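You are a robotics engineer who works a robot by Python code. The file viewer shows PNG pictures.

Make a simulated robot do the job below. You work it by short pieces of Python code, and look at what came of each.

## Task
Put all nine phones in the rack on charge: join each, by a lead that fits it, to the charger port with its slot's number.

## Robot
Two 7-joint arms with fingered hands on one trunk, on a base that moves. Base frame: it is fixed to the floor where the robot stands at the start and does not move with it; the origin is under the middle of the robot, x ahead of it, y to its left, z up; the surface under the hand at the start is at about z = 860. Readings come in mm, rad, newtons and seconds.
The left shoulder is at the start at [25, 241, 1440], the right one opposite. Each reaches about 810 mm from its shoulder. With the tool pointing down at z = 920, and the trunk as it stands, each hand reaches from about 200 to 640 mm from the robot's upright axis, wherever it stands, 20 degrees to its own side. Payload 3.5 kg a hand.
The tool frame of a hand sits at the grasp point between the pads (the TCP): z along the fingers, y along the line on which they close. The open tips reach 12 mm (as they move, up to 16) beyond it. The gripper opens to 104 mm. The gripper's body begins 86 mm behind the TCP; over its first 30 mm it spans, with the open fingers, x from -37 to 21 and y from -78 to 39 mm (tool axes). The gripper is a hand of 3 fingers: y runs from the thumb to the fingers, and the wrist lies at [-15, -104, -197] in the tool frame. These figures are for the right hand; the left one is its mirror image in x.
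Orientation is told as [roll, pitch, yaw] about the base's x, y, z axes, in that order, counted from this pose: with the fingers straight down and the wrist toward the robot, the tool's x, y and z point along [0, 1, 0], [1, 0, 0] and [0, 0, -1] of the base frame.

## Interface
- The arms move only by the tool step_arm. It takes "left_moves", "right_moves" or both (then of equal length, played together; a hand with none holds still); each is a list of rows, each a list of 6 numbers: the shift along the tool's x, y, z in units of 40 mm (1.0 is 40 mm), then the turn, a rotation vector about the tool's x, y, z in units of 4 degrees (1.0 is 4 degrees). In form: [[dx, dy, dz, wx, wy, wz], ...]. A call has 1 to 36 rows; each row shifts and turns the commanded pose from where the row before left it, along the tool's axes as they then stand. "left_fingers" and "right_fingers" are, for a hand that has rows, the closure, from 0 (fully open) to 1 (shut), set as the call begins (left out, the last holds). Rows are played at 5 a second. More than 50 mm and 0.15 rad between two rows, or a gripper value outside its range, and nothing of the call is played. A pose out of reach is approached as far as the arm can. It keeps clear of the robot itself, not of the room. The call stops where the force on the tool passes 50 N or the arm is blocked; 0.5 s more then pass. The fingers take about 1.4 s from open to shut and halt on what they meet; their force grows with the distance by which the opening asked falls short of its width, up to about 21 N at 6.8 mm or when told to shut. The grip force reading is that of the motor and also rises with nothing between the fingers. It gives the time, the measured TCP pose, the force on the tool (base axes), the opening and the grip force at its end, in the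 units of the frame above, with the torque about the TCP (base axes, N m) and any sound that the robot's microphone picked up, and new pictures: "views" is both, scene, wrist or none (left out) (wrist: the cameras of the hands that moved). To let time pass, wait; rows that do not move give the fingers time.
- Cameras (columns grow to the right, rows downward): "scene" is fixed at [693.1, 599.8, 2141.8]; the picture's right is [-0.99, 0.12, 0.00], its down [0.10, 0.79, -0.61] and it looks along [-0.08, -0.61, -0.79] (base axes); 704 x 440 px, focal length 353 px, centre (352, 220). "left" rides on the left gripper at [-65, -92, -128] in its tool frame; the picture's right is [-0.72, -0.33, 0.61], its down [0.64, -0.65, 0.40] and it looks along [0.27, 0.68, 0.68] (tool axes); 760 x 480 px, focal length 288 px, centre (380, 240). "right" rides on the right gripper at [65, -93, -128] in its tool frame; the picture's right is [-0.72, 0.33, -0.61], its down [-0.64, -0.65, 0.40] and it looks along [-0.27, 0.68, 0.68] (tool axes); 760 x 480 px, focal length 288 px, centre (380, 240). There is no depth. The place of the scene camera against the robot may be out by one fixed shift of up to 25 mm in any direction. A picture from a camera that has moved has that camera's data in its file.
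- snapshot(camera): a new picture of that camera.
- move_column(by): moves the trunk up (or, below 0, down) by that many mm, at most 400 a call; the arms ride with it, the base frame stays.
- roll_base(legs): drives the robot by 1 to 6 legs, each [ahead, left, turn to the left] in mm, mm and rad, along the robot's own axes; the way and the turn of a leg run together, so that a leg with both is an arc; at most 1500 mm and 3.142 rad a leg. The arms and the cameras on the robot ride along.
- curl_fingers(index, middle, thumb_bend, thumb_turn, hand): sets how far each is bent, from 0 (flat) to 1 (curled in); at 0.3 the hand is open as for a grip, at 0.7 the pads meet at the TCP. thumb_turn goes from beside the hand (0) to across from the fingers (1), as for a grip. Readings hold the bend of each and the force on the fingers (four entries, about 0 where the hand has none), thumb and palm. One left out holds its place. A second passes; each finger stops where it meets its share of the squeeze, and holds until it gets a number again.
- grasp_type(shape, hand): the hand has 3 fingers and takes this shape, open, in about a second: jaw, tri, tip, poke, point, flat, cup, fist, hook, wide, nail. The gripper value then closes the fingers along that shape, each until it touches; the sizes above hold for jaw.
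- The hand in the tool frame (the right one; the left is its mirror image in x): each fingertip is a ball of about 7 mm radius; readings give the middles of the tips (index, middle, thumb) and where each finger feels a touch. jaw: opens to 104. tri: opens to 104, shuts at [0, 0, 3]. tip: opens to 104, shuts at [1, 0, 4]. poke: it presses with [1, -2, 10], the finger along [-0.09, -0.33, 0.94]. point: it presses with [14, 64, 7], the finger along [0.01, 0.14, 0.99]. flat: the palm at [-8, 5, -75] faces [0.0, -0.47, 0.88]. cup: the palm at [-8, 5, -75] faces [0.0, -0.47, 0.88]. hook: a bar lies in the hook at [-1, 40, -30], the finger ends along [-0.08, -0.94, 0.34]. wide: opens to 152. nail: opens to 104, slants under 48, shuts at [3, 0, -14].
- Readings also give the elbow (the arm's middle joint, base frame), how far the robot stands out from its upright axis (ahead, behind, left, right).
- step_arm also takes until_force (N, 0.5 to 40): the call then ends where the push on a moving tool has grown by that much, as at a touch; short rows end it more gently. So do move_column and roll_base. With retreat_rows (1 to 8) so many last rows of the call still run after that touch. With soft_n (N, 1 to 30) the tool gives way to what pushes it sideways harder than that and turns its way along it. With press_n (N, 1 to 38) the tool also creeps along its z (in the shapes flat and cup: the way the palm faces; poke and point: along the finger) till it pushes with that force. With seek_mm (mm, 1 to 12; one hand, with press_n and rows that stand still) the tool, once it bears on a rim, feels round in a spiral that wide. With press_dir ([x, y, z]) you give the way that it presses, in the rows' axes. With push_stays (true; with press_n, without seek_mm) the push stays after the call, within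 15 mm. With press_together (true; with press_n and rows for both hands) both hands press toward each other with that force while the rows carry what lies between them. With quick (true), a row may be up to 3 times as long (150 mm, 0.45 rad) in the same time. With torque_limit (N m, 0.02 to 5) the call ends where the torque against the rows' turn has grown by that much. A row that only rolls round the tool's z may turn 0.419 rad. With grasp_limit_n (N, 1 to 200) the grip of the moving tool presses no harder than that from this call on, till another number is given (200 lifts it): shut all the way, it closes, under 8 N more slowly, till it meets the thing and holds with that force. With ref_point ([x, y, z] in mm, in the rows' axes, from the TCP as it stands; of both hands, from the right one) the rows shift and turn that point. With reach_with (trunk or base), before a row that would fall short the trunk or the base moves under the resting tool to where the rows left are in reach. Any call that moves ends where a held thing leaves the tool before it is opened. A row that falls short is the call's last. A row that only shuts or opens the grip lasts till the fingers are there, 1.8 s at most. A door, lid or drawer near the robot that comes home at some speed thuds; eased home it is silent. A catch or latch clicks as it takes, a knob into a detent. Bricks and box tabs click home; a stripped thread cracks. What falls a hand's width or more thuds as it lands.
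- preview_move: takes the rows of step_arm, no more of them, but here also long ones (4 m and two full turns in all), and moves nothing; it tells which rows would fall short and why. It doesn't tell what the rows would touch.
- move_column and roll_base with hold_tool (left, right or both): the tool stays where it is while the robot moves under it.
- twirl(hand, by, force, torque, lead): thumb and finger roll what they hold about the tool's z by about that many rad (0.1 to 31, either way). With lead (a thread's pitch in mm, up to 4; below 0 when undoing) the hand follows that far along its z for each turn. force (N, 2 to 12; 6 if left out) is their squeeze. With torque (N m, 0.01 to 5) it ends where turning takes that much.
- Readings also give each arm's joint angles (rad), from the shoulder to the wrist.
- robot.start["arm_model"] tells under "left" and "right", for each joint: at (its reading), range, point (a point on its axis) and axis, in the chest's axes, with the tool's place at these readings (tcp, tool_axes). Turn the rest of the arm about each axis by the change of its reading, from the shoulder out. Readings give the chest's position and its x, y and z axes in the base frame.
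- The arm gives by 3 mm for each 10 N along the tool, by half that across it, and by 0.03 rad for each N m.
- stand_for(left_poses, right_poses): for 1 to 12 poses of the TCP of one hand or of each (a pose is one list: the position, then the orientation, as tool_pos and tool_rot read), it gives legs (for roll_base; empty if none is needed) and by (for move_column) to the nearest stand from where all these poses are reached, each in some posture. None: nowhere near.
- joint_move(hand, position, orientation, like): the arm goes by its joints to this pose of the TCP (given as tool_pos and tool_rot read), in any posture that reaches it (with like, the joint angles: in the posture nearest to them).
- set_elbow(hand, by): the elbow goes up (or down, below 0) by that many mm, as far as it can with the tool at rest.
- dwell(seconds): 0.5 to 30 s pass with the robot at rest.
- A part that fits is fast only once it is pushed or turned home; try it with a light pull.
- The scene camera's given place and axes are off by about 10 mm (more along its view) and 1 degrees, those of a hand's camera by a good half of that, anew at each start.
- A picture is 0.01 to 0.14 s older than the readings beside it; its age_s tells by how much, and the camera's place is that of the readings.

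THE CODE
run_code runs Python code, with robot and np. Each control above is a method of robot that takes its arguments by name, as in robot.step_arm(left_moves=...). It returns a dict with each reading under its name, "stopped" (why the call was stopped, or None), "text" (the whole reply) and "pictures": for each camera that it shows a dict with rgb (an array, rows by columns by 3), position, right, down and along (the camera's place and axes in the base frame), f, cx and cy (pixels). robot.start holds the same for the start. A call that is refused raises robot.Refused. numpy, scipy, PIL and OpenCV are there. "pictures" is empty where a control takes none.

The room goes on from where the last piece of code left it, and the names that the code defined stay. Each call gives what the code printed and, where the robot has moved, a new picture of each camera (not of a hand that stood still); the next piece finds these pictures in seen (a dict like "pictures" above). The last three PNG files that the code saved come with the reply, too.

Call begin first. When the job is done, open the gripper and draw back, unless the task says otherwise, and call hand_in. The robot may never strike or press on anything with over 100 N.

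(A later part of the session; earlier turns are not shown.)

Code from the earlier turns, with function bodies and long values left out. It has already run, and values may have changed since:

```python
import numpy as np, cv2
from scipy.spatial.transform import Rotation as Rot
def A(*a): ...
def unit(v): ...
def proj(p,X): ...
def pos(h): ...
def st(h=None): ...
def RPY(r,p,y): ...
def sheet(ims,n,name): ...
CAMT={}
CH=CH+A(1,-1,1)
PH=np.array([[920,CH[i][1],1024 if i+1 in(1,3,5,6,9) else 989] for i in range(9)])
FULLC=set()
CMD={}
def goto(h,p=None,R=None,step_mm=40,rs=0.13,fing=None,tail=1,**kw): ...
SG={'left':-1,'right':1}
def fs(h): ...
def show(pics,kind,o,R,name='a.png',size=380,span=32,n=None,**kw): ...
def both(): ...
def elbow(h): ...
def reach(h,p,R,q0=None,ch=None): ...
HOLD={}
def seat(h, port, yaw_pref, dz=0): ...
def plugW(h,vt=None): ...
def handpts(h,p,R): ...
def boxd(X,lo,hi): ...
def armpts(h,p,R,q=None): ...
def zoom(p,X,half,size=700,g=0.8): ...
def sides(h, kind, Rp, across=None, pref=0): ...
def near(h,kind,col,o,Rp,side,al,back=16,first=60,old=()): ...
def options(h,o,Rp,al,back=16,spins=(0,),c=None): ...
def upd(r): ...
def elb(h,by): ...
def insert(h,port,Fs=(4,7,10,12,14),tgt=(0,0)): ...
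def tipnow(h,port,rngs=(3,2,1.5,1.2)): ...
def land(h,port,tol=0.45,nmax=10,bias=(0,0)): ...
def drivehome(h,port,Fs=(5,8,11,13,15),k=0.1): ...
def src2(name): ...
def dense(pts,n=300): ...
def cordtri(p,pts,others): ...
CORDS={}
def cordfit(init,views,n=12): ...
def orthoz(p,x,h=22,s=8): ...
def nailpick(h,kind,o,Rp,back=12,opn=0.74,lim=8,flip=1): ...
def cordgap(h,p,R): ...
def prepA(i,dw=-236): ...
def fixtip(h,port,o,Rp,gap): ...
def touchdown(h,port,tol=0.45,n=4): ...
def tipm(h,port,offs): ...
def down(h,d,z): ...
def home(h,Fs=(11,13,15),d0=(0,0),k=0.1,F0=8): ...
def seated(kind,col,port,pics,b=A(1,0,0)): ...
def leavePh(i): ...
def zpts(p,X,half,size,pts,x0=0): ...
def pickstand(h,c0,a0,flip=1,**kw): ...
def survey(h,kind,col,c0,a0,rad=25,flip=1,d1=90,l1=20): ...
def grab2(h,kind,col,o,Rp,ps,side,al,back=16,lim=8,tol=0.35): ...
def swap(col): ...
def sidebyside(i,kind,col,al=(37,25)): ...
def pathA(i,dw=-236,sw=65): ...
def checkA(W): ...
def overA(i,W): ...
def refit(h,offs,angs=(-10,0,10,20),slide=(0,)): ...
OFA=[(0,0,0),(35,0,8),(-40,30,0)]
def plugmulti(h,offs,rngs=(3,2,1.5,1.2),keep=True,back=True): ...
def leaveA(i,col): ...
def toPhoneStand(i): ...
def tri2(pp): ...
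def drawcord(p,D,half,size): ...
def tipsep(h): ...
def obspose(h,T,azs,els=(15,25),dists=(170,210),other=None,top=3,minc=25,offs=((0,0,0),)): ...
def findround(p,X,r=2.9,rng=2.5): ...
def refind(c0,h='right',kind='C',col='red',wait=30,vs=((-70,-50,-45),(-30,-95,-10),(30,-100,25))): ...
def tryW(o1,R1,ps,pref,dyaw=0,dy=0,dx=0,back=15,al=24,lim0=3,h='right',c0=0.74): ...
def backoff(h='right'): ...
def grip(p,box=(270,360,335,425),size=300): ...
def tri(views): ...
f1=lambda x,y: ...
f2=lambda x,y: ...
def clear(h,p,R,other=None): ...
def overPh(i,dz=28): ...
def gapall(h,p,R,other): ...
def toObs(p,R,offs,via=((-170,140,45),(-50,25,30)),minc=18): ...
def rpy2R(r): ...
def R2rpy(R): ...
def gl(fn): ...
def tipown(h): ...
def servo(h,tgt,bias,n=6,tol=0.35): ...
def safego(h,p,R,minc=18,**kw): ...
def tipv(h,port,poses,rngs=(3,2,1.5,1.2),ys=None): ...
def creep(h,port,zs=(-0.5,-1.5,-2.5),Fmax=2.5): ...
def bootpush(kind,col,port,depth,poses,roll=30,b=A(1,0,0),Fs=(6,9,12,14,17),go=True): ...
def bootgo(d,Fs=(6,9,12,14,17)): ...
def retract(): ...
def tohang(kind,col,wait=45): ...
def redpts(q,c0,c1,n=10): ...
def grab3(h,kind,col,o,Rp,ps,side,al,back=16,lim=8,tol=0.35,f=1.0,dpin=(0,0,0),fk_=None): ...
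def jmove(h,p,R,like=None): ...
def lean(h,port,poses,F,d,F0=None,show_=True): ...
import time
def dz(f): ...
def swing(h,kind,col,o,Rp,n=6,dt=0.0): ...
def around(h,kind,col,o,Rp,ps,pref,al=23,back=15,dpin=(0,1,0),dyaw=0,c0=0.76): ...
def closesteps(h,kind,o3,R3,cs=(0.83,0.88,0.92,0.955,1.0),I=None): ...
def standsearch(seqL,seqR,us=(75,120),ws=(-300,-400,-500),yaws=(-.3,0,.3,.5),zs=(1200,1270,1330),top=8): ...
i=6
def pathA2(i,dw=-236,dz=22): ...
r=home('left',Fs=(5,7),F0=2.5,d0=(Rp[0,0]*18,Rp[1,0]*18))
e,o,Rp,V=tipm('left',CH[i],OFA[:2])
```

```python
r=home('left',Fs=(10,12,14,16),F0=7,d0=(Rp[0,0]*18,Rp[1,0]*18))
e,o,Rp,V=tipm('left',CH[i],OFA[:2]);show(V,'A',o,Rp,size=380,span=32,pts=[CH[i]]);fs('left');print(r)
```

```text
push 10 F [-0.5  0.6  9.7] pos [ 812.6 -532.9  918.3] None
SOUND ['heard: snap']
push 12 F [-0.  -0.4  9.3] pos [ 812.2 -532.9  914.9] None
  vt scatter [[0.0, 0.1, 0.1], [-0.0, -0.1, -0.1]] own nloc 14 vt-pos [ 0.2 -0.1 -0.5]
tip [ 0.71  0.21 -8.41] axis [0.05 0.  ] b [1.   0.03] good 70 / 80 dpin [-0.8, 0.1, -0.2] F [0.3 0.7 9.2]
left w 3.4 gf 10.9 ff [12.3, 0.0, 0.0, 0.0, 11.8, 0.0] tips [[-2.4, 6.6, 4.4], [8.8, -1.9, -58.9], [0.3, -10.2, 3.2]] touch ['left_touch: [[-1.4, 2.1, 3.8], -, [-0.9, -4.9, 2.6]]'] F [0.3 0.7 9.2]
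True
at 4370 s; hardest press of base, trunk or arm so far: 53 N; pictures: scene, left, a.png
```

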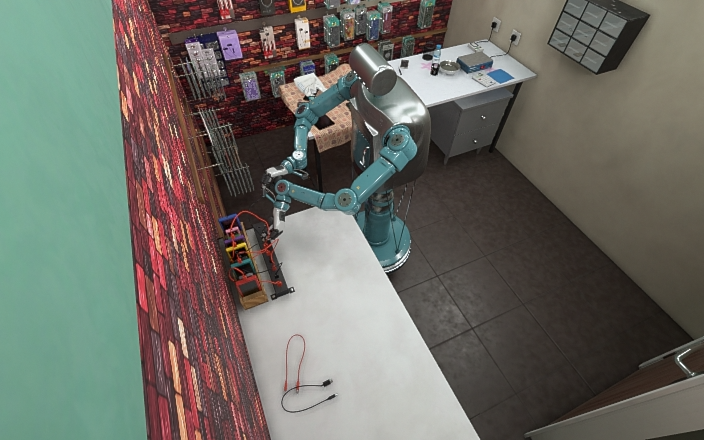

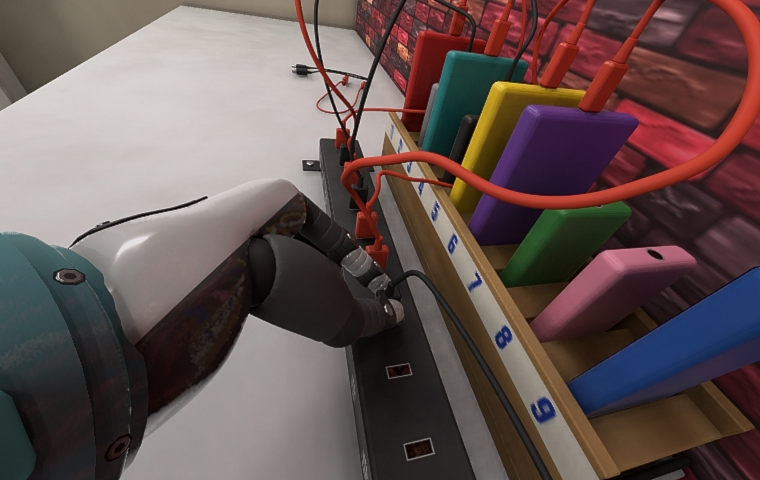

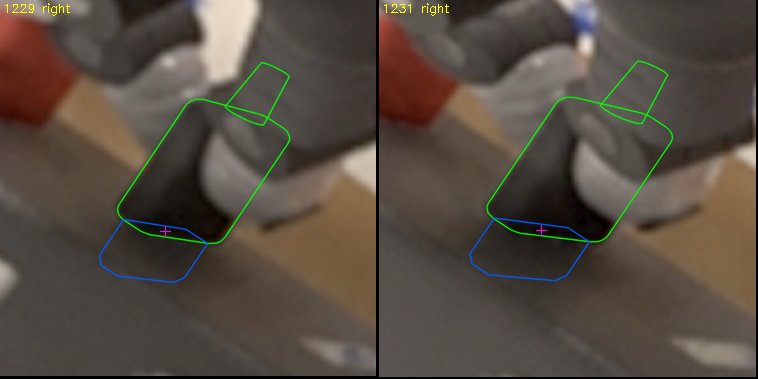

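```python
leaveA(i,'black');print(elbow('left'));fs('right')
if elbow('left')[2]<1130:elb('left',100.)
dz(overPh);dz(toObs);dz(bootpush);dz(bootgo);dz(tipv);dz(servo);dz(creep);dz(lean);dz(retract)
```

```text
end_for pop_top ->re ->d print + NULL 'gaps' gs, go re call4 pop_top 
 min + NULL gs, go + call1 minc bool(<) pop_jump_if_true max + NULL re call1 1 bool(>) pop_jump_if_false RuntimeError + NULL 'tight' call1 raise_varargs 
 enumerate + NULL P_ 1 None binary_slice call1 get_iter for_iter unpack_sequence ->k unpack_sequence ->b ->Rb 
 goto + NULL 'left' b Rb build_tuple k 0 bool(==) pop_jump_if_false 25 jump_forward 12 k len + NULL via call1 bool(==) pop_jump_if_false 3 jump_forward 0 ('step_mm', 'tail') build_const_key_map k 0 bool(==) pop_jump_if_false build_map jump_forward 'until_force' 3 build_map dict_merge call_function_ex ->r 
 r 'stopped' [] to_bool pop_jump_if_true jump_backward RuntimeError + NULL 'stopped' call1 raise_varargs 
 end_for pop_top return_const 
 swap pop_top 
 swap ->d reraise 
 swap pop_top 
 swap ->d reraise 
 swap pop_top 
 swap ->d reraise

 
 'right' ->h DIM kind [] ->D unload + NULL h call1 pop_top hold + NULL h 3 0.78 call3 pop_top sync + NULL h call1 pop_top 
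 port A + NULL 0 0 D 'l' [] depth - D 'L' [] + 6 + call3 + ->G RPY + NULL roll 0 0 call3 ->R 
 goto + NULL h, G R pinT + NULL h call1 @ - R 3 0.04 3 2 ('step_mm', 'rs', 'tail', 'until_force') call_kw ->r 
 build_list ->V 
 np linalg norm + NULL|self CMD 'left' [] 0 [] poses -1 [] 0 [] - call1 np linalg norm + NULL|self CMD 'left' [] 0 [] poses 0 [] 0 [] - call1 bool(<) pop_jump_if_false poses None None -1 build_slice [] ->poses 
 poses get_iter for_iter unpack_sequence ->p_ ->R_ 
 np linalg norm + NULL|self CMD 'left' [] 0 [] p_ - call1 3 bool(>) pop_jump_if_false safego + NULL 'left' p_ R_ call3 pop_top 
 V append + NULL|self look + NULL 'left' call1 call1 pop_top jump_backward 
 end_for pop_top 
 look + NULL h call1 ->me V append + NULL|self me call1 pop_top 
 edgefit + NULL V, kind col, port A + NULL 0 0 D 'l' [] depth - call3 + frame + NULL DOWN b call2 (2.5, 0.08) (6, 4, 3, 2, 1.5, 1.2) 0 ('prior', 'rngs', 'tipw') call_kw unpack_sequence ->o2 ->R2 ->i2 print + NULL 'plug' o2 port - R2 None None build_slice 0 build_tuple [] i2 call4 pop_top 
 o2 R2 None None build_slice 0 build_tuple [] D 'L' [] 5.5 + * - ->G, G me 'vt' [] 0 [] me 'vt' [] 1 [] pinT + NULL h call1 A + NULL 0 0.5 0 call3 + @ + - ->d print + NULL 'corr' d call2 pop_top 
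 show + NULL V, kind o2 R2 380 34 G build_list ('size', 'span', 'pts') call_kw pop_top d o2 R2 build_tuple return_value

 
 'right' ->h rel + NULL h, d 2 3 ('step_mm', 'tail') call_kw pop_top 
 hold + NULL h 5 1.0 3 ('grasp_limit_n',) call_kw pop_top hold + NULL h 2 1.0 5.5 ('grasp_limit_n',) call_kw pop_top hold + NULL h 3 1.0 9 ('grasp_limit_n',) call_kw pop_top fs + NULL h call1 pop_top 
 S 'right_finger forces' [] 0 [] 3 bool(<) pop_jump_if_false print + NULL 'no grip' call1 pop_top return_const 
 sync + NULL h call1 pop_top hold + NULL h 4 3 pdir + NULL h call1 ('press_n', 'press_dir') call_kw pop_top home + NULL h, Fs 3 ('Fs', 'F0') call_kw return_value

 
 
 h 'right' bool(==) pop_jump_if_false 'left' jump_forward 'right' ->o_ HOLD h [] ->H build_list ->V 
 np linalg norm + NULL|self CMD o_ [] 0 [] poses -1 [] 0 [] - call1 np linalg norm + NULL|self CMD o_ [] 0 [] poses 0 [] 0 [] - call1 bool(<) pop_jump_if_false poses None None -1 build_slice [] ->poses 
 poses get_iter for_iter unpack_sequence ->p_, R_ 
 np linalg norm + NULL|self CMD o_ [] 0 [] p_ - call1 3 bool(>) pop_jump_if_false safego + NULL o_, p_ R_ call3 pop_top 
 both + NULL call0 unpack_sequence ->a, b V append + NULL|self h 'left' bool(==) pop_jump_if_false a, b build_tuple jump_forward b, a build_tuple call1 pop_top jump_backward 
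 end_for pop_top 
 np mean + NULL|self V get_iter v swap build_list swap get_iter for_iter ->v, v 0 [] 'vt' [] 0 [] list_append jump_backward end_for pop_top swap ->v 0 call2 Rot from_matrix + NULL|self V get_iter v swap build_list swap get_iter for_iter ->v, v 0 [] 'vt' [] 1 [] list_append jump_backward end_for pop_top swap ->v call1 mean + NULL|self call0 as_matrix + NULL|self call0 build_tuple ->vt 
 V get_iter for_iter ->v dict + NULL v 1 [] 'hands' [] call1 v 1 [] 'hands' -> vt, v 1 [] 'hands' [] h -> jump_backward end_for pop_top 
 H 'o' [] H 'R' [] swap ->o0 ->Ra Ra T pinT + NULL h call1 o0 - @ ->pp 
 Ra h pp build_tuple <code object extra at 0x7f1a7f67e500, file "code279", line 15> make_function set_function_attribute ->extra 
 edgefit + NULL viewT + NULL V 0 [] 0 [] h call2 build_list V get_iter v swap build_list swap get_iter for_iter ->v viewT + NULL v 1 [] h call2 list_append jump_backward end_for pop_top swap ->v + H 'kind' [] H 'col' [] o0 Ra (9, 1) rngs, extra ('prior', 'rngs', 'extra') call_kw unpack_sequence ->o ->Rp ->info 
 o Rp pp @ + pinT + NULL h call1 - round + NULL|self 1 call1 ->dp o Rp swap H 'o' -> H 'R' -> Rp None None build_slice 0 build_tuple [] ->a np degrees + NULL|self np arctan2 + NULL|self SG h [] unary_negative a 0 [] * a 2 [] call2 call1 ->al 
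 plugW + NULL h vt call2 unpack_sequence ->o ->Rp o DIM H 'kind' [] [] 'l' [] Rp None None build_slice 0 build_tuple [] * + port - ->e 
 print + NULL 'tip' e 'axis' Rp None 2 build_slice 0 build_tuple [] 'b' Rp None 2 build_slice 1 build_tuple [] 'good' info 'good' [] '/' info 'n' [] 'dpin' dp 'al %.1f' al % 'nloc' V get_iter v swap build_list swap get_iter for_iter ->v, v 1 [] 'nloc' [] list_append jump_backward end_for pop_top swap ->v 'F' force + NULL h call1 round + NULL|self 1 call1 call17 pop_top e o Rp V get_iter v swap build_list swap get_iter for_iter ->v, v 1 [] list_append jump_backward end_for pop_top swap ->v build_tuple return_value 
 swap pop_top 
 swap ->v reraise 
 swap pop_top 
 swap ->v reraise 
 swap pop_top 
 swap ->v reraise 
 swap pop_top 
 swap ->v reraise 
 swap pop_top 
 swap ->v reraise

 
 range + NULL n call1 get_iter for_iter ->k 
 tipown + NULL h call1 unpack_sequence ->t, Rp t, bias + tgt - ->e print + NULL '  servo' e round + NULL|self 2 call1 force + NULL h call1 round + NULL|self 1 call1 call3 pop_top 
 np hypot e None 2 binary_slice call_function_ex tol bool(<) pop_jump_if_false abs + NULL e 2 [] call1 0.7 bool(<) pop_jump_if_false pop_top return_const 
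 k, n 1 - bool(==) pop_jump_if_false pop_top 
 return_const 
 rel + NULL h, e unary_negative 0.8 * 1.5 3 ('step_mm', 'tail') call_kw pop_top jump_backward 
 end_for pop_top 
 return_const

 
 tipown + NULL h call1 unpack_sequence ->t, _ t, port - ->e 
 zs get_iter for_iter ->z 
 A + NULL -0.6 e 0 [] * -0.6 e 1 [] * min + NULL -0.5 z, e 2 [] - call2 call3 ->d rel + NULL h, d 0.7 3 ('step_mm', 'tail') call_kw pop_top tipown + NULL h call1 unpack_sequence ->t, _ t, port - ->e print + NULL '  creep' e round + NULL|self 2 call1 force + NULL h call1 round + NULL|self 1 call1 call3 pop_top 
 force + NULL h call1 2 [] Fmax bool(>) pop_jump_if_true jump_backward pop_top return_const 
 end_for pop_top return_const

 
 F0 pop_jump_if_not_none sync + NULL h call1 jump_forward None 
 pop_top 
 shiftpress + NULL h A + NULL d 0 [] d 1 [] 0 call3 F 3 3 ('n', 'tail') call_kw ->r print + NULL 'push' F force + NULL h call1 round + NULL|self 1 call1 pos + NULL h call1 round + NULL|self 1 call1 call4 pop_top heard + NULL r call1 ->hd 
 refit + NULL h (0, 0, 0) build_list (-7, 0, 7) ('angs',) call_kw pop_top tipv + NULL h, port poses call3 unpack_sequence ->e, o ->Rp, ps 
 show_ to_bool pop_jump_if_false show + NULL ps HOLD h [] 'kind' [] o, Rp 520 24 port build_list ('size', 'span', 'pts') call_kw pop_top 
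 e, o Rp, ps hd build_tuple return_value

 
 CMD 'left' [] unpack_sequence ->p, R safego + NULL 'left' p A + NULL -80 60 35 call3 + R 0 ('tail',) call_kw pop_top safego + NULL 'left' A + NULL 620 CMD 'left' [] 0 [] 1 [] 60 + 1120 call3 RPY + NULL -15 -20 10 call3 20 0 ('step_mm', 'tail') call_kw pop_top 
 CMD 'right' [] unpack_sequence ->p, R safego + NULL 'right' p A + NULL -90 -10 20 call3 + R 0 12 ('tail', 'minc') call_kw pop_top safego + NULL 'right' A + NULL 620 min + NULL -620 p 1 [] 60 - call2 1130 call3 RPY + NULL 25 0 0 call3 20 1 ('step_mm', 'tail') call_kw pop_top return_const
at 4383 s; hardest press of base, trunk or arm so far: 53 N; pictures: scene, left, a.png
```

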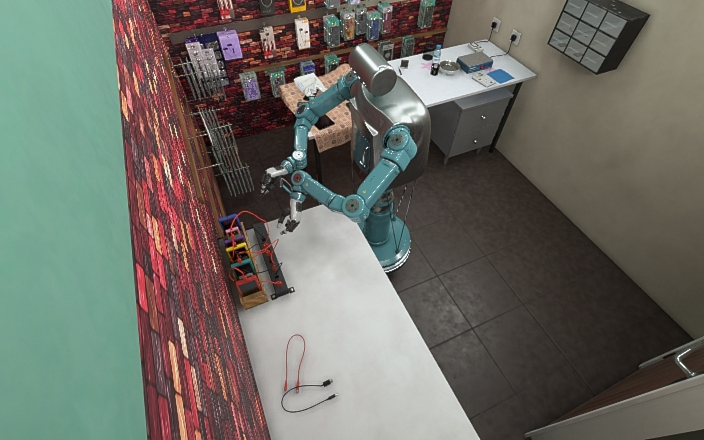

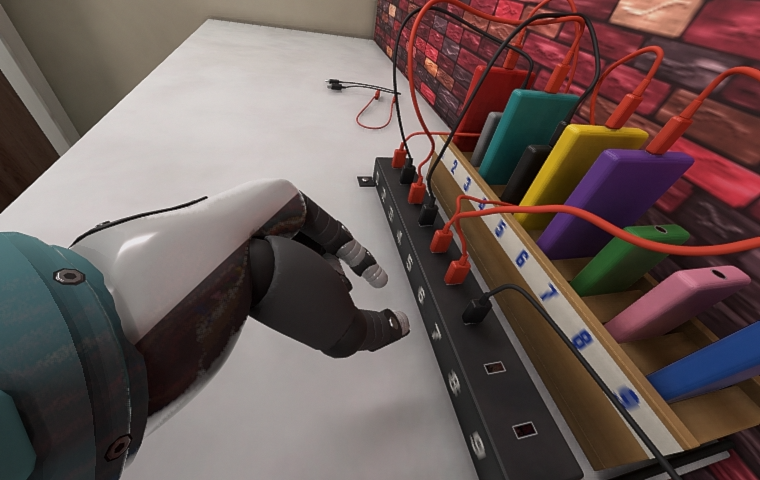

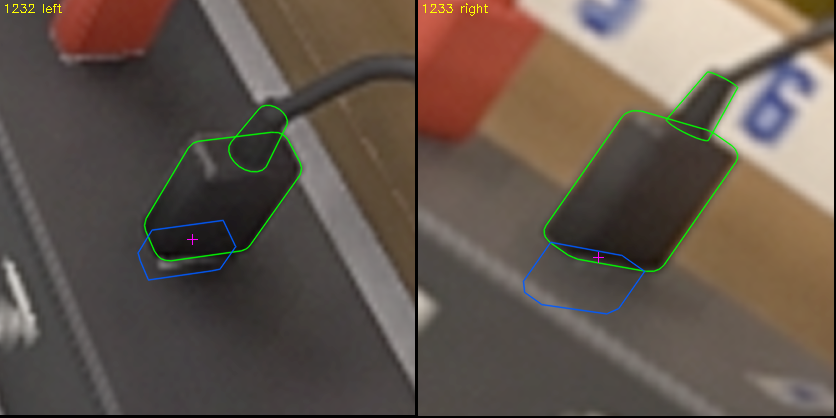

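```python
a,b=both();seated('A','black',CH[i],[a,b]);print(elbow('left'),FULLC);fs('right')
toPhoneStand(i);fs('right');print(tipsep('right'),elbow('left'),elbow('right'));print(PH[i],PH[7],PH[8])
```

```text
seated [0.12 0.12 0.02] [0.04 0.01] {'n': 140, 'med': 0.13, 'good': 137}
[ 455.63 -402.59 1076.7 ] {1, 2, 3, 4, 5, 6, 7}
right w 3.5 gf 7.5 ff [6.5, 0.0, 0.0, 0.1, 6.4, 0.0] tips [[0.8, 8.7, 4.1], [-8.7, -1.8, -57.0], [0.3, -11.4, 3.6]] touch ['right_touch: [[0.8, 3.7, 3.5], -, [-0.2, -5.3, 3.6]]'] F [ 0.6 -0.4  0.4]
left p [ 526.11  -71.11 1060.6 ] rpy [-25.3 -10.1  15.2] F [0.3 0.3 0.5] w 18.8 gf 0.3 q [ 1.34  1.7  -1.06  2.16  1.57 -0.73  0.7 ]
right p [ 747.31 -683.91 1042.2 ] rpy [23.9  0.  -0.5] F [0.9 0.  0.7] w 4.3 gf 7.2 q [ 1.35  1.2  -0.95  1.93  1.23 -1.17  1.06]
base [ 142.49 -509.7     0.21] chest [ 197.94 -497.66 1171.4 ] t 4401.1 stopped None
{'e': 0.0, 'mg': 0.85, 'j': 1, 'q': array([ 1.51,  0.45, -1.06,  0.92,  1.1 , -0.92,  0.75]), 'el': array([ 563., -777., 1121.]), 'wr': array([ 807., -647., 1164.])} [28. -4.  0.] {2: 183, 3: 144, 1: 201, 4: 109, 5: 80, 6: -20}
right w 4.3 gf 7.2 ff [6.7, 0.0, 0.0, 0.0, 6.8, 0.0] tips [[2.0, 8.2, 4.1], [-8.7, -1.8, -57.0], [1.2, -10.9, 3.3]] touch ['right_touch: [[1.0, 4.3, 4.1], -, [0.3, -5.0, 3.4]]'] F [0.9 0.  0.7]
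19.13347851280577 [  96.89   35.3  1185.5 ] [ 450.76 -968.92 1134.7 ]
[ 921.41 -533.75  988.1 ] [ 921.72 -572.    987.87] [ 921.44 -609.83 1023.06]
at 4401 s; hardest press of base, trunk or arm so far: 53 N; pictures: scene, right, left, a.png
```

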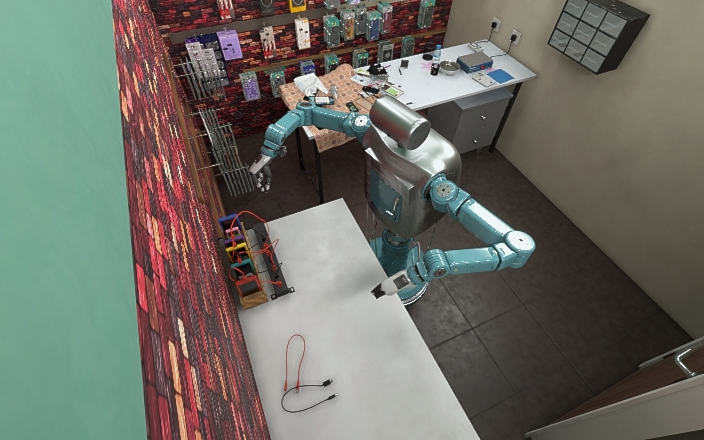

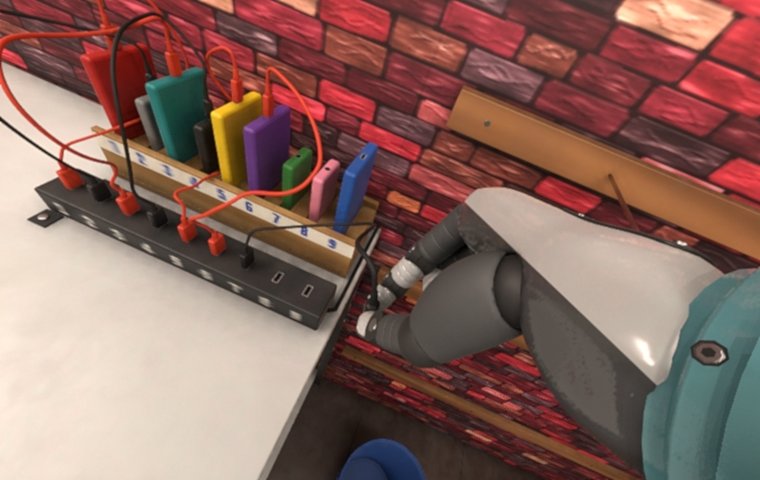

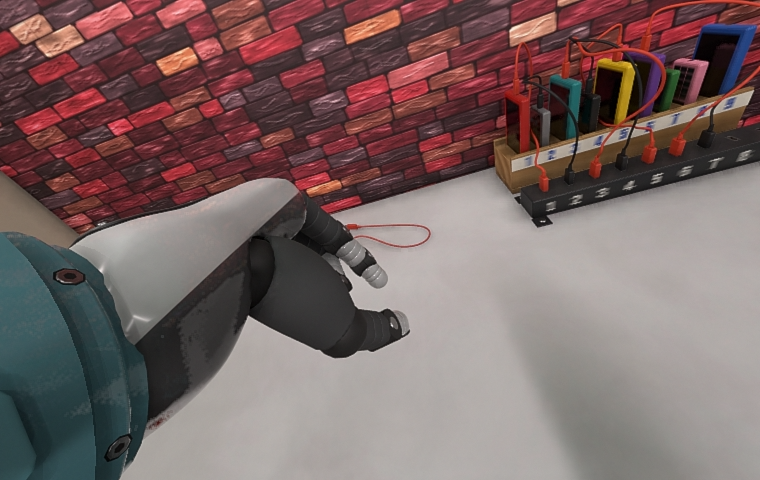

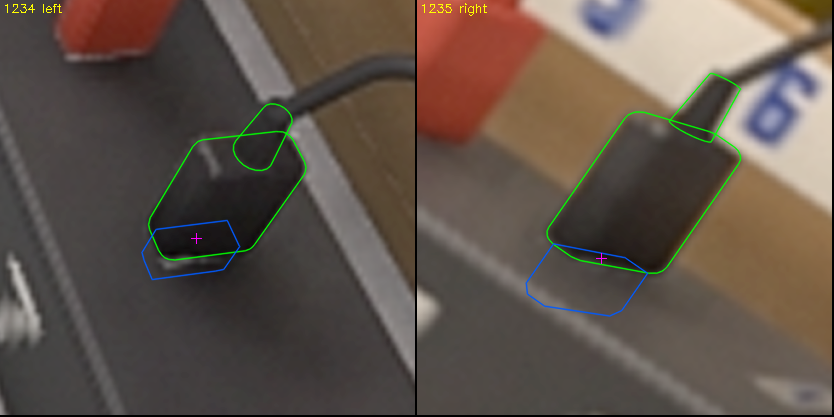

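```python
pS,RS=seat('right',PH[i],0,0)
print(pS.round(1),np.degrees(R2rpy(RS)).round())
WP=[pS+A(*d) for d in((-90,-140,70),(-25,-115,72),(0,-76,66),(2,-38,58),(2,-12,46),(0,0,28))]
q=None
for p_ in WP+[pS+A(0,0,12),pS]:
    r=reach('right',p_,RS,q);q=r['q'];X,rr=handpts('right',p_,RS)
    print(p_.round(),r['e'],r['mg'],'clear',round(clear('right',p_,RS)),'maxu',round((X[:,0]+rr).max()),cordgap('right',p_,RS)[6],'cord span',round(np.linalg.norm(p_+A(0,0,19)-CH[i]-A(0,0,33))))
other=armpts('right',pS+A(0,0,10),RS)
PO=obspose('left',PH[i],(165,175,185),other=other,top=2)+obspose('left',PH[i],(135,145,152),other=other,top=2)
```

```text
[ 922.4 -539.6 1004.8] [28. -4.  0.]
[ 832. -680. 1075.] 0.0 0.89 clear 71 maxu 878 84 cord span 220
[ 897. -655. 1077.] 0.0 0.91 clear 42 maxu 943 62 cord span 220
[ 922. -616. 1071.] 0.0 0.91 clear 24 maxu 968 37 cord span 208
[ 924. -578. 1063.] 0.0 0.88 clear 22 maxu 970 11 cord span 191
[ 924. -552. 1051.] 0.0 0.86 clear 11 maxu 970 -9 cord span 177
[ 922. -540. 1033.] 0.0 0.85 clear -7 maxu 968 -1 cord span 161
[ 922. -540. 1017.] 0.0 0.85 clear -11 maxu 968 -15 cord span 150
[ 922. -540. 1005.] 0.0 0.85 clear -14 maxu 968 -20 cord span 141
at 4401 s; hardest press of base, trunk or arm so far: 53 N; pictures: none, as the robot has not moved
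```

```python
t0=time.time()
P1=obspose('left',PH[i],(175,185,195),els=(12,22),dists=(200,240),other=other,top=3,minc=15);print(time.time()-t0)
P2=obspose('left',PH[i],(146,152,158),els=(12,22,30),dists=(200,240),other=other,top=3,minc=15);print(time.time()-t0)
```

```text
obs az,el,D (175, 12, 200) clear 19 los 18 [ 894. -455. 1078.] [ 35. -59. -30.] 0.29 [ 460. -258. 1094.]
obs az,el,D (175, 22, 240) clear 18 los 31 [ 871. -447. 1091.] [ 22. -51. -18.] 0.38 [ 464. -229. 1115.]
obs az,el,D (175, 12, 240) clear 17 los 18 [ 855. -452. 1086.] [ 35. -59. -30.] 0.42 [ 455. -221. 1085.]
0.7226803302764893
obs az,el,D (158, 30, 240) clear 23 los 62 [ 912. -470. 1117.] [ 38. -38. -54.] 0.3 [ 469. -253. 1178.]
1.1737890243530273
at 4401 s; hardest press of base, trunk or arm so far: 53 N; pictures: none, as the robot has not moved
```

```python
def obspose2(h,T,azs,els=(12,22),dists=(190,230),other=None,top=3,minc=22,pxs=((220,-40),(300,-100),(320,40),(300,140),(200,-170),(80,-190),(290,-180)),devmax=1.35,occ=None):
    t,Rc=CAMT[h];out=[];m=SG[h]
    CP=np.vstack([dense(c,60) for c in CORDS.values()])
    oth=(np.vstack([other[0],CP]),np.r_[other[1],np.full(len(CP),2.)]) if other is not None else (CP,np.full(len(CP),2.))
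    for az in azs:
      for el in els:
        for D in dists:
          v=-A(np.cos(np.radians(el))*np.cos(np.radians(az)),np.cos(np.radians(el))*np.sin(np.radians(az)),np.sin(np.radians(el)));C=T-v*D
          rel_=CP-T;al=rel_@-v;los=np.linalg.norm(rel_+al[:,None]*v,axis=1)[(al>5)&(al<D)];los=los.min() if len(los) else 50
          for px in pxs:
            dc=Rc@unit([-px[0]*m,px[1],287.7]);R1=Rot.align_vectors([v],[dc])[0].as_matrix()
            for ro in range(0,360,15):
                R=Rot.from_rotvec(v*np.radians(ro)).as_matrix()@R1;p=C-R@t
                dev=np.linalg.norm(Rot.from_matrix(R@RPY(25*m,-15,0).T).as_rotvec())
                if dev>devmax:continue
                c=clear(h,p,R,oth)
                if c>minc:out.append((D/100+dev*.6-min(c,50)/50+max(0,15-los)*.08,az,el,D,c,p,R,los,px))
    out.sort(key=lambda x:x[0]);res=[]
    for o in out[:80]:
        r=reach(h,o[5],o[6])
        if r['e']<0.5 and r['mg']>0.15 and r['el'][2]>1020 and r['q'][5]<-0.2:
            res.append(o[5:7]);print('obs az,el,D',o[1:4],'px',o[8],'clear',round(o[4]),'los',round(o[7]),o[5].round(),np.degrees(R2rpy(o[6])).round(),r['mg'],r['el'],r['q'])
            if len(res)>=top:break
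    return res
P1=obspose2('left',PH[i],(178,186,194),other=other,top=4)
P2=obspose2('left',PH[i],(148,153,158),els=(15,22,30),other=other,top=4)
```

```text
obs az,el,D (178, 22, 230) px (300, 140) clear 30 los 26 [ 870. -447. 1116.] [  8. -67.  -4.] 0.36 [ 460. -238. 1094.] [ 1.46 -0.04 -1.41  1.13 -0.58 -1.    1.63]
obs az,el,D (186, 22, 230) px (300, 140) clear 22 los 17 [ 851. -441. 1102.] [-13. -66.  27.] 0.26 [ 461. -266. 1095.] [ 1.47 -0.14 -1.48  1.09 -0.53 -1.31  1.74]
obs az,el,D (186, 22, 230) px (290, -180) clear 25 los 17 [ 746. -481.  910.] [-28.   6.  67.] 0.18 [ 451. -292. 1068.] [ 1.35 -0.22 -1.32  1.11  0.38 -1.66  2.32]
obs az,el,D (178, 12, 230) px (300, 140) clear 24 los 12 [ 848. -447. 1105.] [ 11. -77.  -6.] 0.38 [ 450. -233. 1064.] [ 1.36 -0.02 -1.44  1.17 -0.89 -1.07  1.8 ]
obs az,el,D (158, 30, 230) px (320, 40) clear 29 los 62 [ 918. -444. 1134.] [ 39. -48. -47.] 0.35 [ 467. -237. 1136.] [ 1.59 -0.05 -1.27  0.85 -0.05 -0.37  0.85]
obs az,el,D (153, 30, 230) px (290, -180) clear 27 los 59 [ 920. -400. 1136.] [ 57. -28. -45.] 0.3 [ 469. -255. 1178.] [ 1.76 -0.1  -1.52  0.79  0.22 -0.66  0.52]
obs az,el,D (148, 30, 230) px (300, -100) clear 25 los 48 [ 934. -423. 1136.] [ 54. -34. -56.] 0.3 [ 470. -253. 1173.] [ 1.73 -0.1  -1.49  0.67  0.35 -0.3   0.43]
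obs az,el,D (158, 30, 230) px (290, -180) clear 22 los 62 [ 741. -484.  921.] [-34.  38.  52.] 0.47 [ 452. -205. 1083.] [ 1.41  0.07 -1.28  1.21  1.02 -1.27  2.16]
at 4401 s; hardest press of base, trunk or arm so far: 53 N; pictures: none, as the robot has not moved
```

```python
PO=[P1[0],P2[0]]
for k,p_ in enumerate(WP[:3]):
    r=goto('right',p_,RS,step_mm=10,rs=0.05,tail=0 if k<2 else 2,**({'until_force':2.5} if k else {}))
    if r['stopped']:break
fs('right')
toObs(*PO[0],[(0,0,0)]);st()
```

```text
right w 4.5 gf 7.7 ff [6.4, 0.0, 0.0, 0.0, 6.5, 0.0] tips [[1.8, 7.7, 5.3], [-8.7, -1.8, -57.0], [1.0, -11.0, 1.5]] touch ['right_touch: [[1.9, 3.6, 4.1], -, [0.9, -6.9, 2.6]]'] F [-0.7 -0.1 -0.8]
gaps [121, 40, 29] [29] [0.0]
left p [ 869.13 -445.81 1114.3 ] rpy [  8.5 -67.   -4.2] F [-0.4 -0.5  0.6] w 18.8 gf 0.0 q [ 1.45 -0.04 -1.39  1.15 -0.59 -0.99  1.61]
right p [ 919.58 -614.91 1071.4 ] rpy [28.4 -3.7 -0.1] F [ 0.6 -0.1 -1.3] w 5.6 gf 7.1 q [ 1.58  0.59 -0.95  0.96  1.19 -1.08  0.62]
base [ 142.62 -509.64    0.21] chest [ 199.13 -497.17 1169.9 ] t 4423.0 stopped None
at 4423 s; hardest press of base, trunk or arm so far: 53 N; pictures: scene, right, left
```

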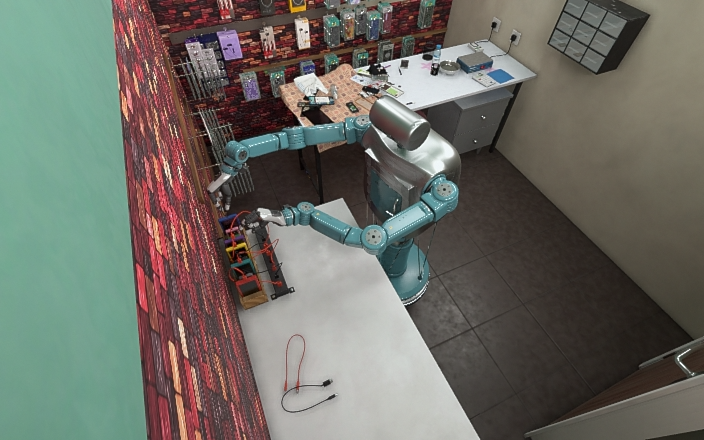

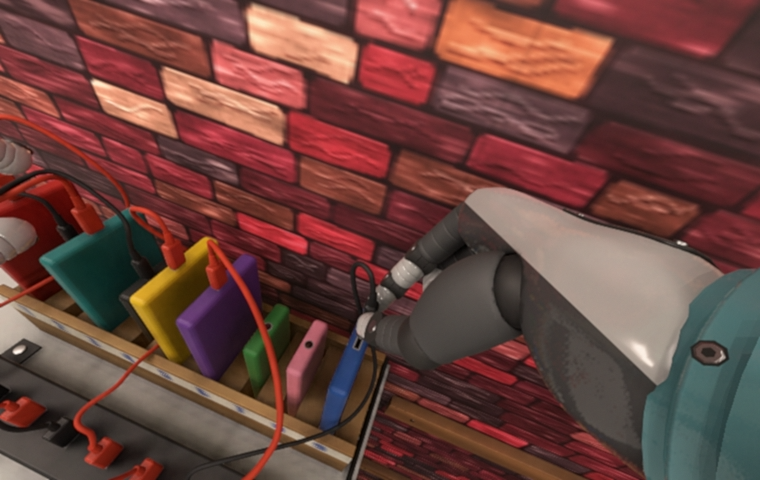

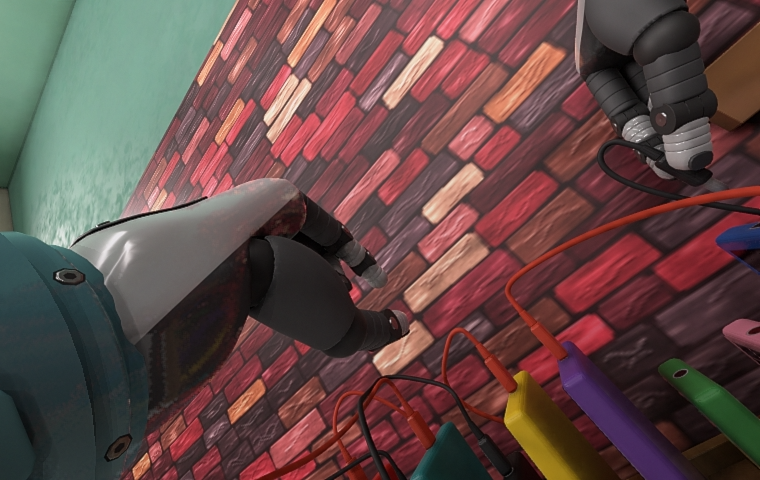

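```python
a,b=both()
X=pos('right')+A(0,0,-15)
sheet([zoom(a,X,130,640),zoom(b,X+A(-20,0,-20),130,640)],2,'a.png')
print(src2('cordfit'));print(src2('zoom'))
```

```text
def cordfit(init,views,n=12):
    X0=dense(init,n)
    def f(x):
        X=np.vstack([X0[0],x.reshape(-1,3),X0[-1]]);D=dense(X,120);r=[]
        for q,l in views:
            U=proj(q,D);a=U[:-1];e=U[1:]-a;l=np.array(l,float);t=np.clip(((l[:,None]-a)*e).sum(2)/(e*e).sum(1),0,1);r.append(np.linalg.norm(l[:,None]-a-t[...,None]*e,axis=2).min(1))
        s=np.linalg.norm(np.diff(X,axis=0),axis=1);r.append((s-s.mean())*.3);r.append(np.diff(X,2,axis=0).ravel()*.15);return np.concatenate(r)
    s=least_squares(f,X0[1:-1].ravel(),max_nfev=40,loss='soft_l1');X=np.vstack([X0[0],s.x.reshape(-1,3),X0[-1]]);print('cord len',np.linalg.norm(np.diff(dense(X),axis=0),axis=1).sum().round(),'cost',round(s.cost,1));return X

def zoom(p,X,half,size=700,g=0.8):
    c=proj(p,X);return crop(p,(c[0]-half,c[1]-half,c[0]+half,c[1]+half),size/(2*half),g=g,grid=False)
at 4423 s; hardest press of base, trunk or arm so far: 53 N; pictures: a.png
```

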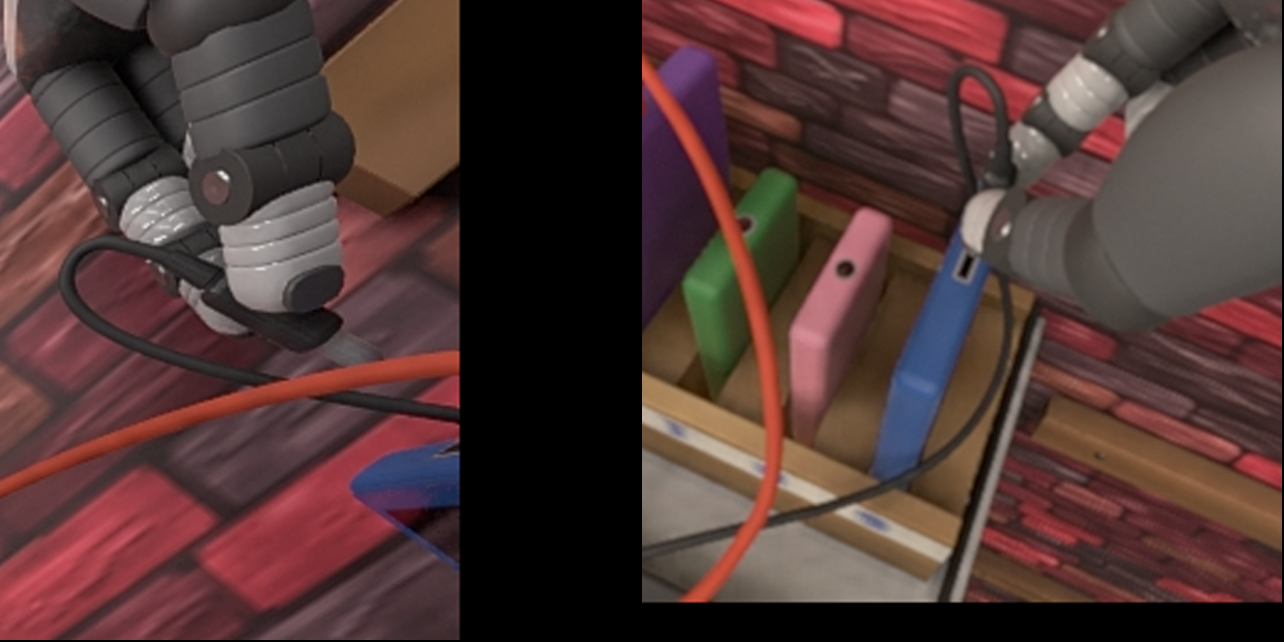

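```python
H0=dict(HOLD['right'])
o,Rp,V=refit('right',[(0,0,0),(-15,-25,15)],angs=(-10,0,10,20,30));print(o,Rp[:,0])
show(V,'B',o,Rp,size=420,span=40)
```

```text
right al 34.2 tilt_y -0.7 pinch in plug [-15.12  -1.17   2.01] {'n': 176, 'med': 0.18, 'good': 133} [(133, 0), (133, 10), (133, 20), (45, -10), (37, 30)]
[ 921.12 -612.99 1052.57] [ 0.05 -0.1  -0.99]
at 4426 s; hardest press of base, trunk or arm so far: 53 N; pictures: scene, a.png
```

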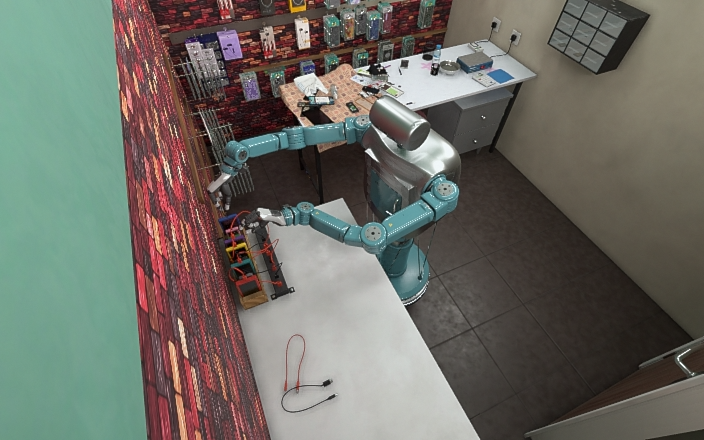

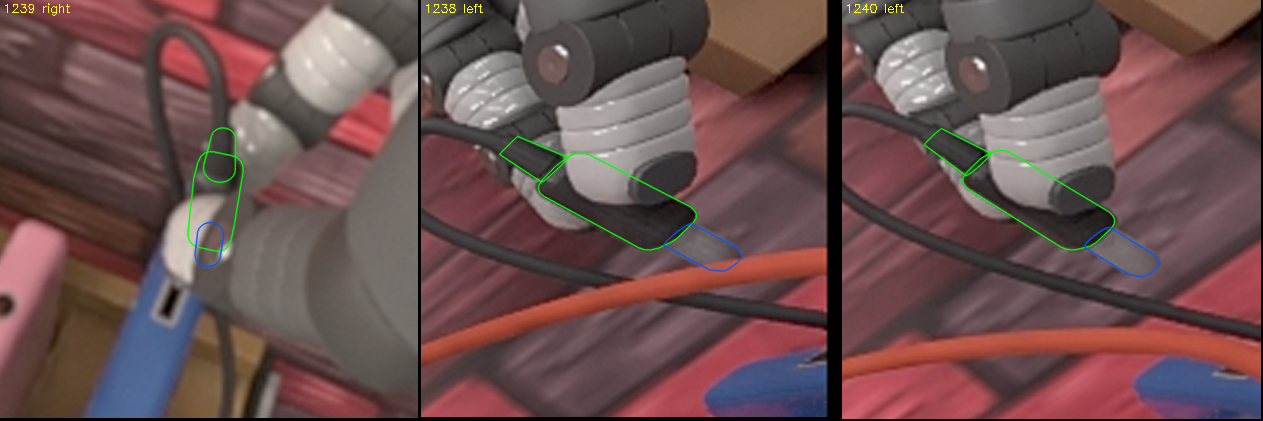

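```python
pS,RS=seat('right',PH[i],0,0);print(pS.round(1),np.degrees(R2rpy(RS)).round())
tgt=A(905,-600,1118)
print(clear('right',tgt,RS,armpts('left',*CMD['left'])),cordgap('right',tgt,RS))
r=goto('right',tgt,RS,step_mm=5,rs=0.03,tail=3,until_force=1.5);fs('right')
a,b=both();X=pos('right')+A(0,0,-35)
sheet([zoom(a,X,150,640),zoom(b,X+A(-20,0,-20),150,640)],2,'a.png')
```

```text
[ 922.4 -538.4 1006. ] [34. -1.  0.]
38.6360317509035 {2: 258, 3: 208, 1: 276, 4: 183, 5: 139, 6: 50}
right w 5.5 gf 7.1 ff [6.9, 0.0, 0.0, 0.0, 7.0, 0.0] tips [[1.1, 6.8, 4.0], [-8.7, -1.8, -57.0], [-0.1, -10.5, 3.3]] touch ['right_touch: [[0.4, 3.1, 3.6], -, [0.9, -6.0, 3.5]]'] F [0.8 0.5 0.4]
at 4429 s; hardest press of base, trunk or arm so far: 53 N; pictures: scene, right, a.png
```

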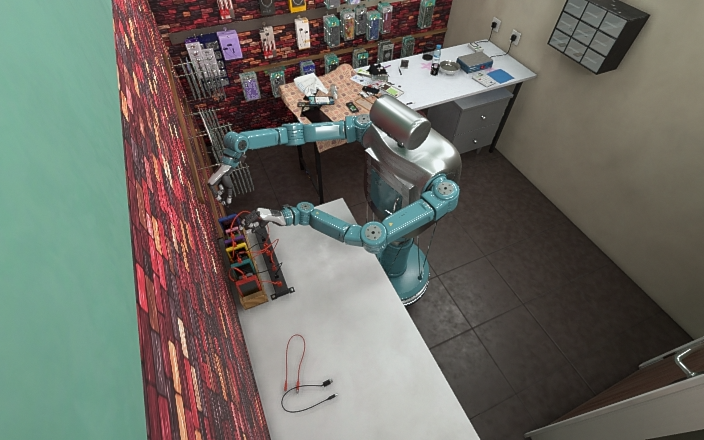

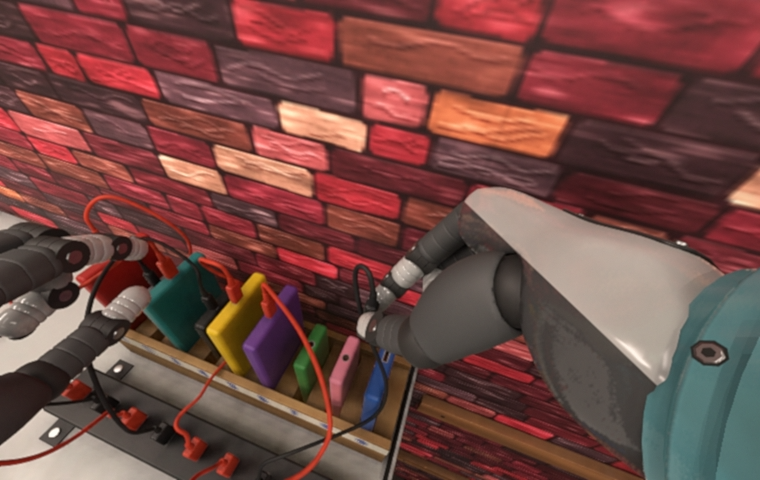

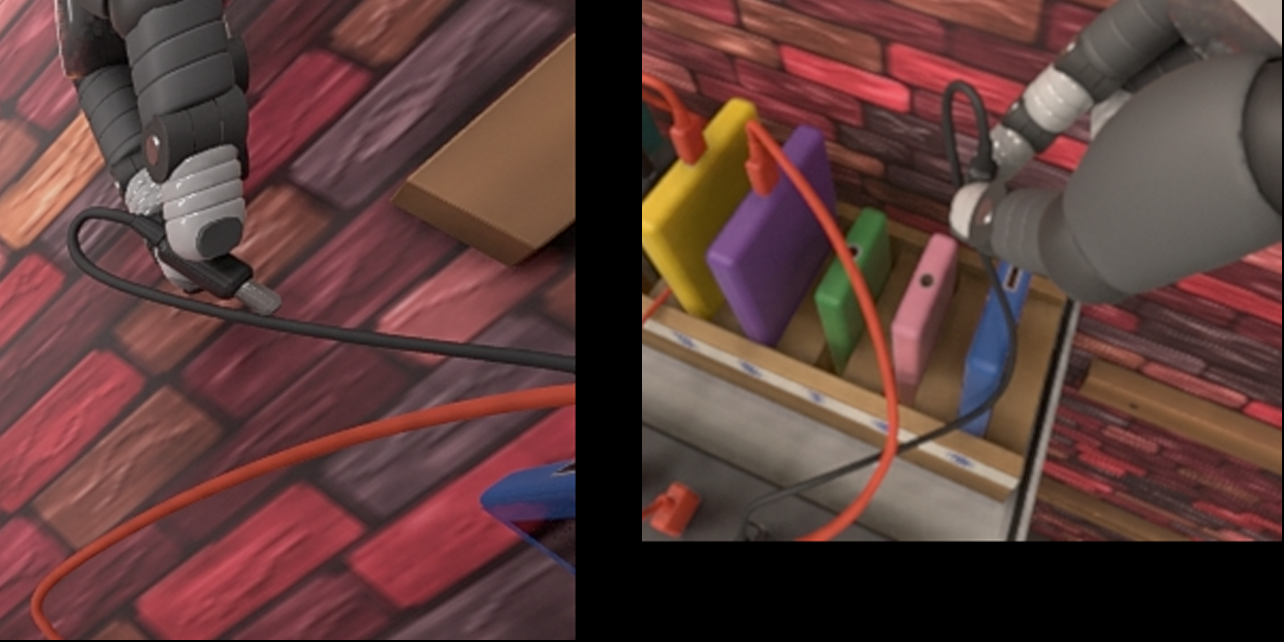

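```python
def unz(p,X,half,size,pts,x0=0):
    c=proj(p,X);s=size/(2*half);return [(c[0]-half+(u-x0)/s,c[1]-half+v/s) for u,v in pts]
la=unz(a,X,150,640,[(140,228),(110,215),(85,213),(73,235),(80,265),(120,290),(200,310),(270,324),(400,345),(500,357),(572,365)])
lb=unz(b,X+A(-20,0,-20),150,640,[(983,150),(978,110),(962,87),(947,105),(953,150),(960,185),(985,255),(1000,290),(1012,335),(1008,375),(985,410),(940,432),(890,450),(820,475),(765,497)],x0=642)
o,Rp=plugW('right',b['vt']);bt=o-32*Rp[:,0]
init=[bt,bt+A(3,8,15),bt+A(8,20,12),bt+A(8,15,-20),bt+A(0,-5,-60),A(880,-615,1020),A(850,-590,970),A(825,-550,945),CH[i]+A(0,0,33)]
K7=cordfit(np.array(init),[(a,la),(b,lb)],n=18);print(K7.round());print('plug',o,o+9.4*Rp[:,0])
```

```text
cord len 309.0 cost 12.3
[[ 903. -596. 1132.]
 [ 909. -585. 1146.]
 [ 913. -580. 1133.]
 [ 910. -584. 1117.]
 [ 907. -589. 1100.]
 [ 904. -596. 1083.]
 [ 902. -603. 1067.]
 [ 898. -611. 1051.]
 [ 892. -618. 1035.]
 [ 884. -619. 1019.]
 [ 876. -614. 1005.]
 [ 868. -602.  993.]
 [ 861. -589.  982.]
 [ 853. -575.  973.]
 [ 845. -562.  963.]
 [ 838. -548.  954.]
 [ 829. -537.  943.]
 [ 817. -534.  930.]]
plug [ 903.17 -595.52 1100.15] [ 903.19 -595.51 1090.75]
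at 4429 s; hardest press of base, trunk or arm so far: 53 N; pictures: none, as the robot has not moved
```

```python
def phoneclear(h,p,R,skip=None):
    X,r=handpts(h,p,R);out={}
    for k in range(9):
        tall=PH[k][2]>1000;hw=(36,6) if tall else (24,7)
        d=(boxd(X,(921.5-hw[0],PH[k][1]-hw[1],870),(921.5+hw[0],PH[k][1]+hw[1],PH[k][2]))-r).min()
        if d<25:out[k+1]=round(d)
    out['wall']=round((995-(X[:,0]+r)).min());out['rail']=round((boxd(X,(981,-3000,1058),(1000,-675,1105))-r).min());return out
for yw in(0,15,25,35,45):
    p_,R_=seat('right',PH[i],yw,0);r=reach('right',p_,R_);print(yw,phoneclear('right',p_,R_),r['e'],r['mg'],r['el'],r['wr'],r['q'])
```

```text
0 {6: 24, 7: 4, 8: 21, 9: 22, 'wall': 24, 'rail': 78} 0.0 0.82 [ 563. -774. 1117.] [ 816. -662. 1159.] [ 1.48  0.44 -0.98  0.85  1.2  -0.92  0.68]
15 {6: 19, 7: 4, 8: 17, 9: 18, 'wall': 14, 'rail': 61} 2.4 0.16 [ 570. -706. 1164.] [ 849. -684. 1159.] [ 1.65  0.21 -0.94  0.2   1.6  -1.   -0.08]
25 {6: 16, 7: 5, 8: 14, 9: 17, 'wall': 9, 'rail': 42} 20.5 0.16 [ 570. -710. 1163.] [ 850. -693. 1157.] [ 1.64  0.22 -0.83  0.2   1.57 -1.06 -0.24]
35 {6: 12, 7: 6, 8: 12, 9: 16, 'wall': 5, 'rail': 21} 39.2 0.16 [ 571. -712. 1163.] [ 850. -697. 1157.] [ 1.65  0.24 -0.95  0.2   1.75 -1.11 -0.39]
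45 {6: 9, 7: 7, 8: 10, 9: 16, 'wall': 3, 'rail': 3} 58.2 0.16 [ 571. -713. 1164.] [ 850. -699. 1158.] [ 1.64  0.24 -0.88  0.2   1.71 -1.17 -0.52]
at 4429 s; hardest press of base, trunk or arm so far: 53 N; pictures: none, as the robot has not moved
```

```python
def peek(X=None,half=130):
    a,b=both();X=pos('right')+A(-10,0,-30) if X is None else X
    sheet([zoom(a,X,half,640),zoom(b,X,half,640)],2,'a.png');return a,b,X
pS,RS=seat('right',PH[i],8,0)
for d in((-2,-42,105),(2,-28,70)):
    print(clear('right',pS+A(*d),RS,armpts('left',*CMD['left'])))
    r=goto('right',pS+A(*d),RS,step_mm=5,rs=0.03,tail=2,until_force=1.8)
    if r['stopped']:break
fs('right');a,b,X=peek()
```

```text
17.792966428802742
13.792966428802742
right w 7.1 gf 7.4 ff [6.9, 0.0, 0.1, 0.0, 7.0, 0.0] tips [[1.4, 5.8, 4.2], [-8.7, -1.8, -57.0], [0.1, -11.5, 1.7]] touch ['right_touch: [[1.4, 2.3, 2.5], -, [0.6, -6.3, 2.6]]'] F [ 0.1 -0.3  0.4]
at 4433 s; hardest press of base, trunk or arm so far: 53 N; pictures: scene, right, a.png
```

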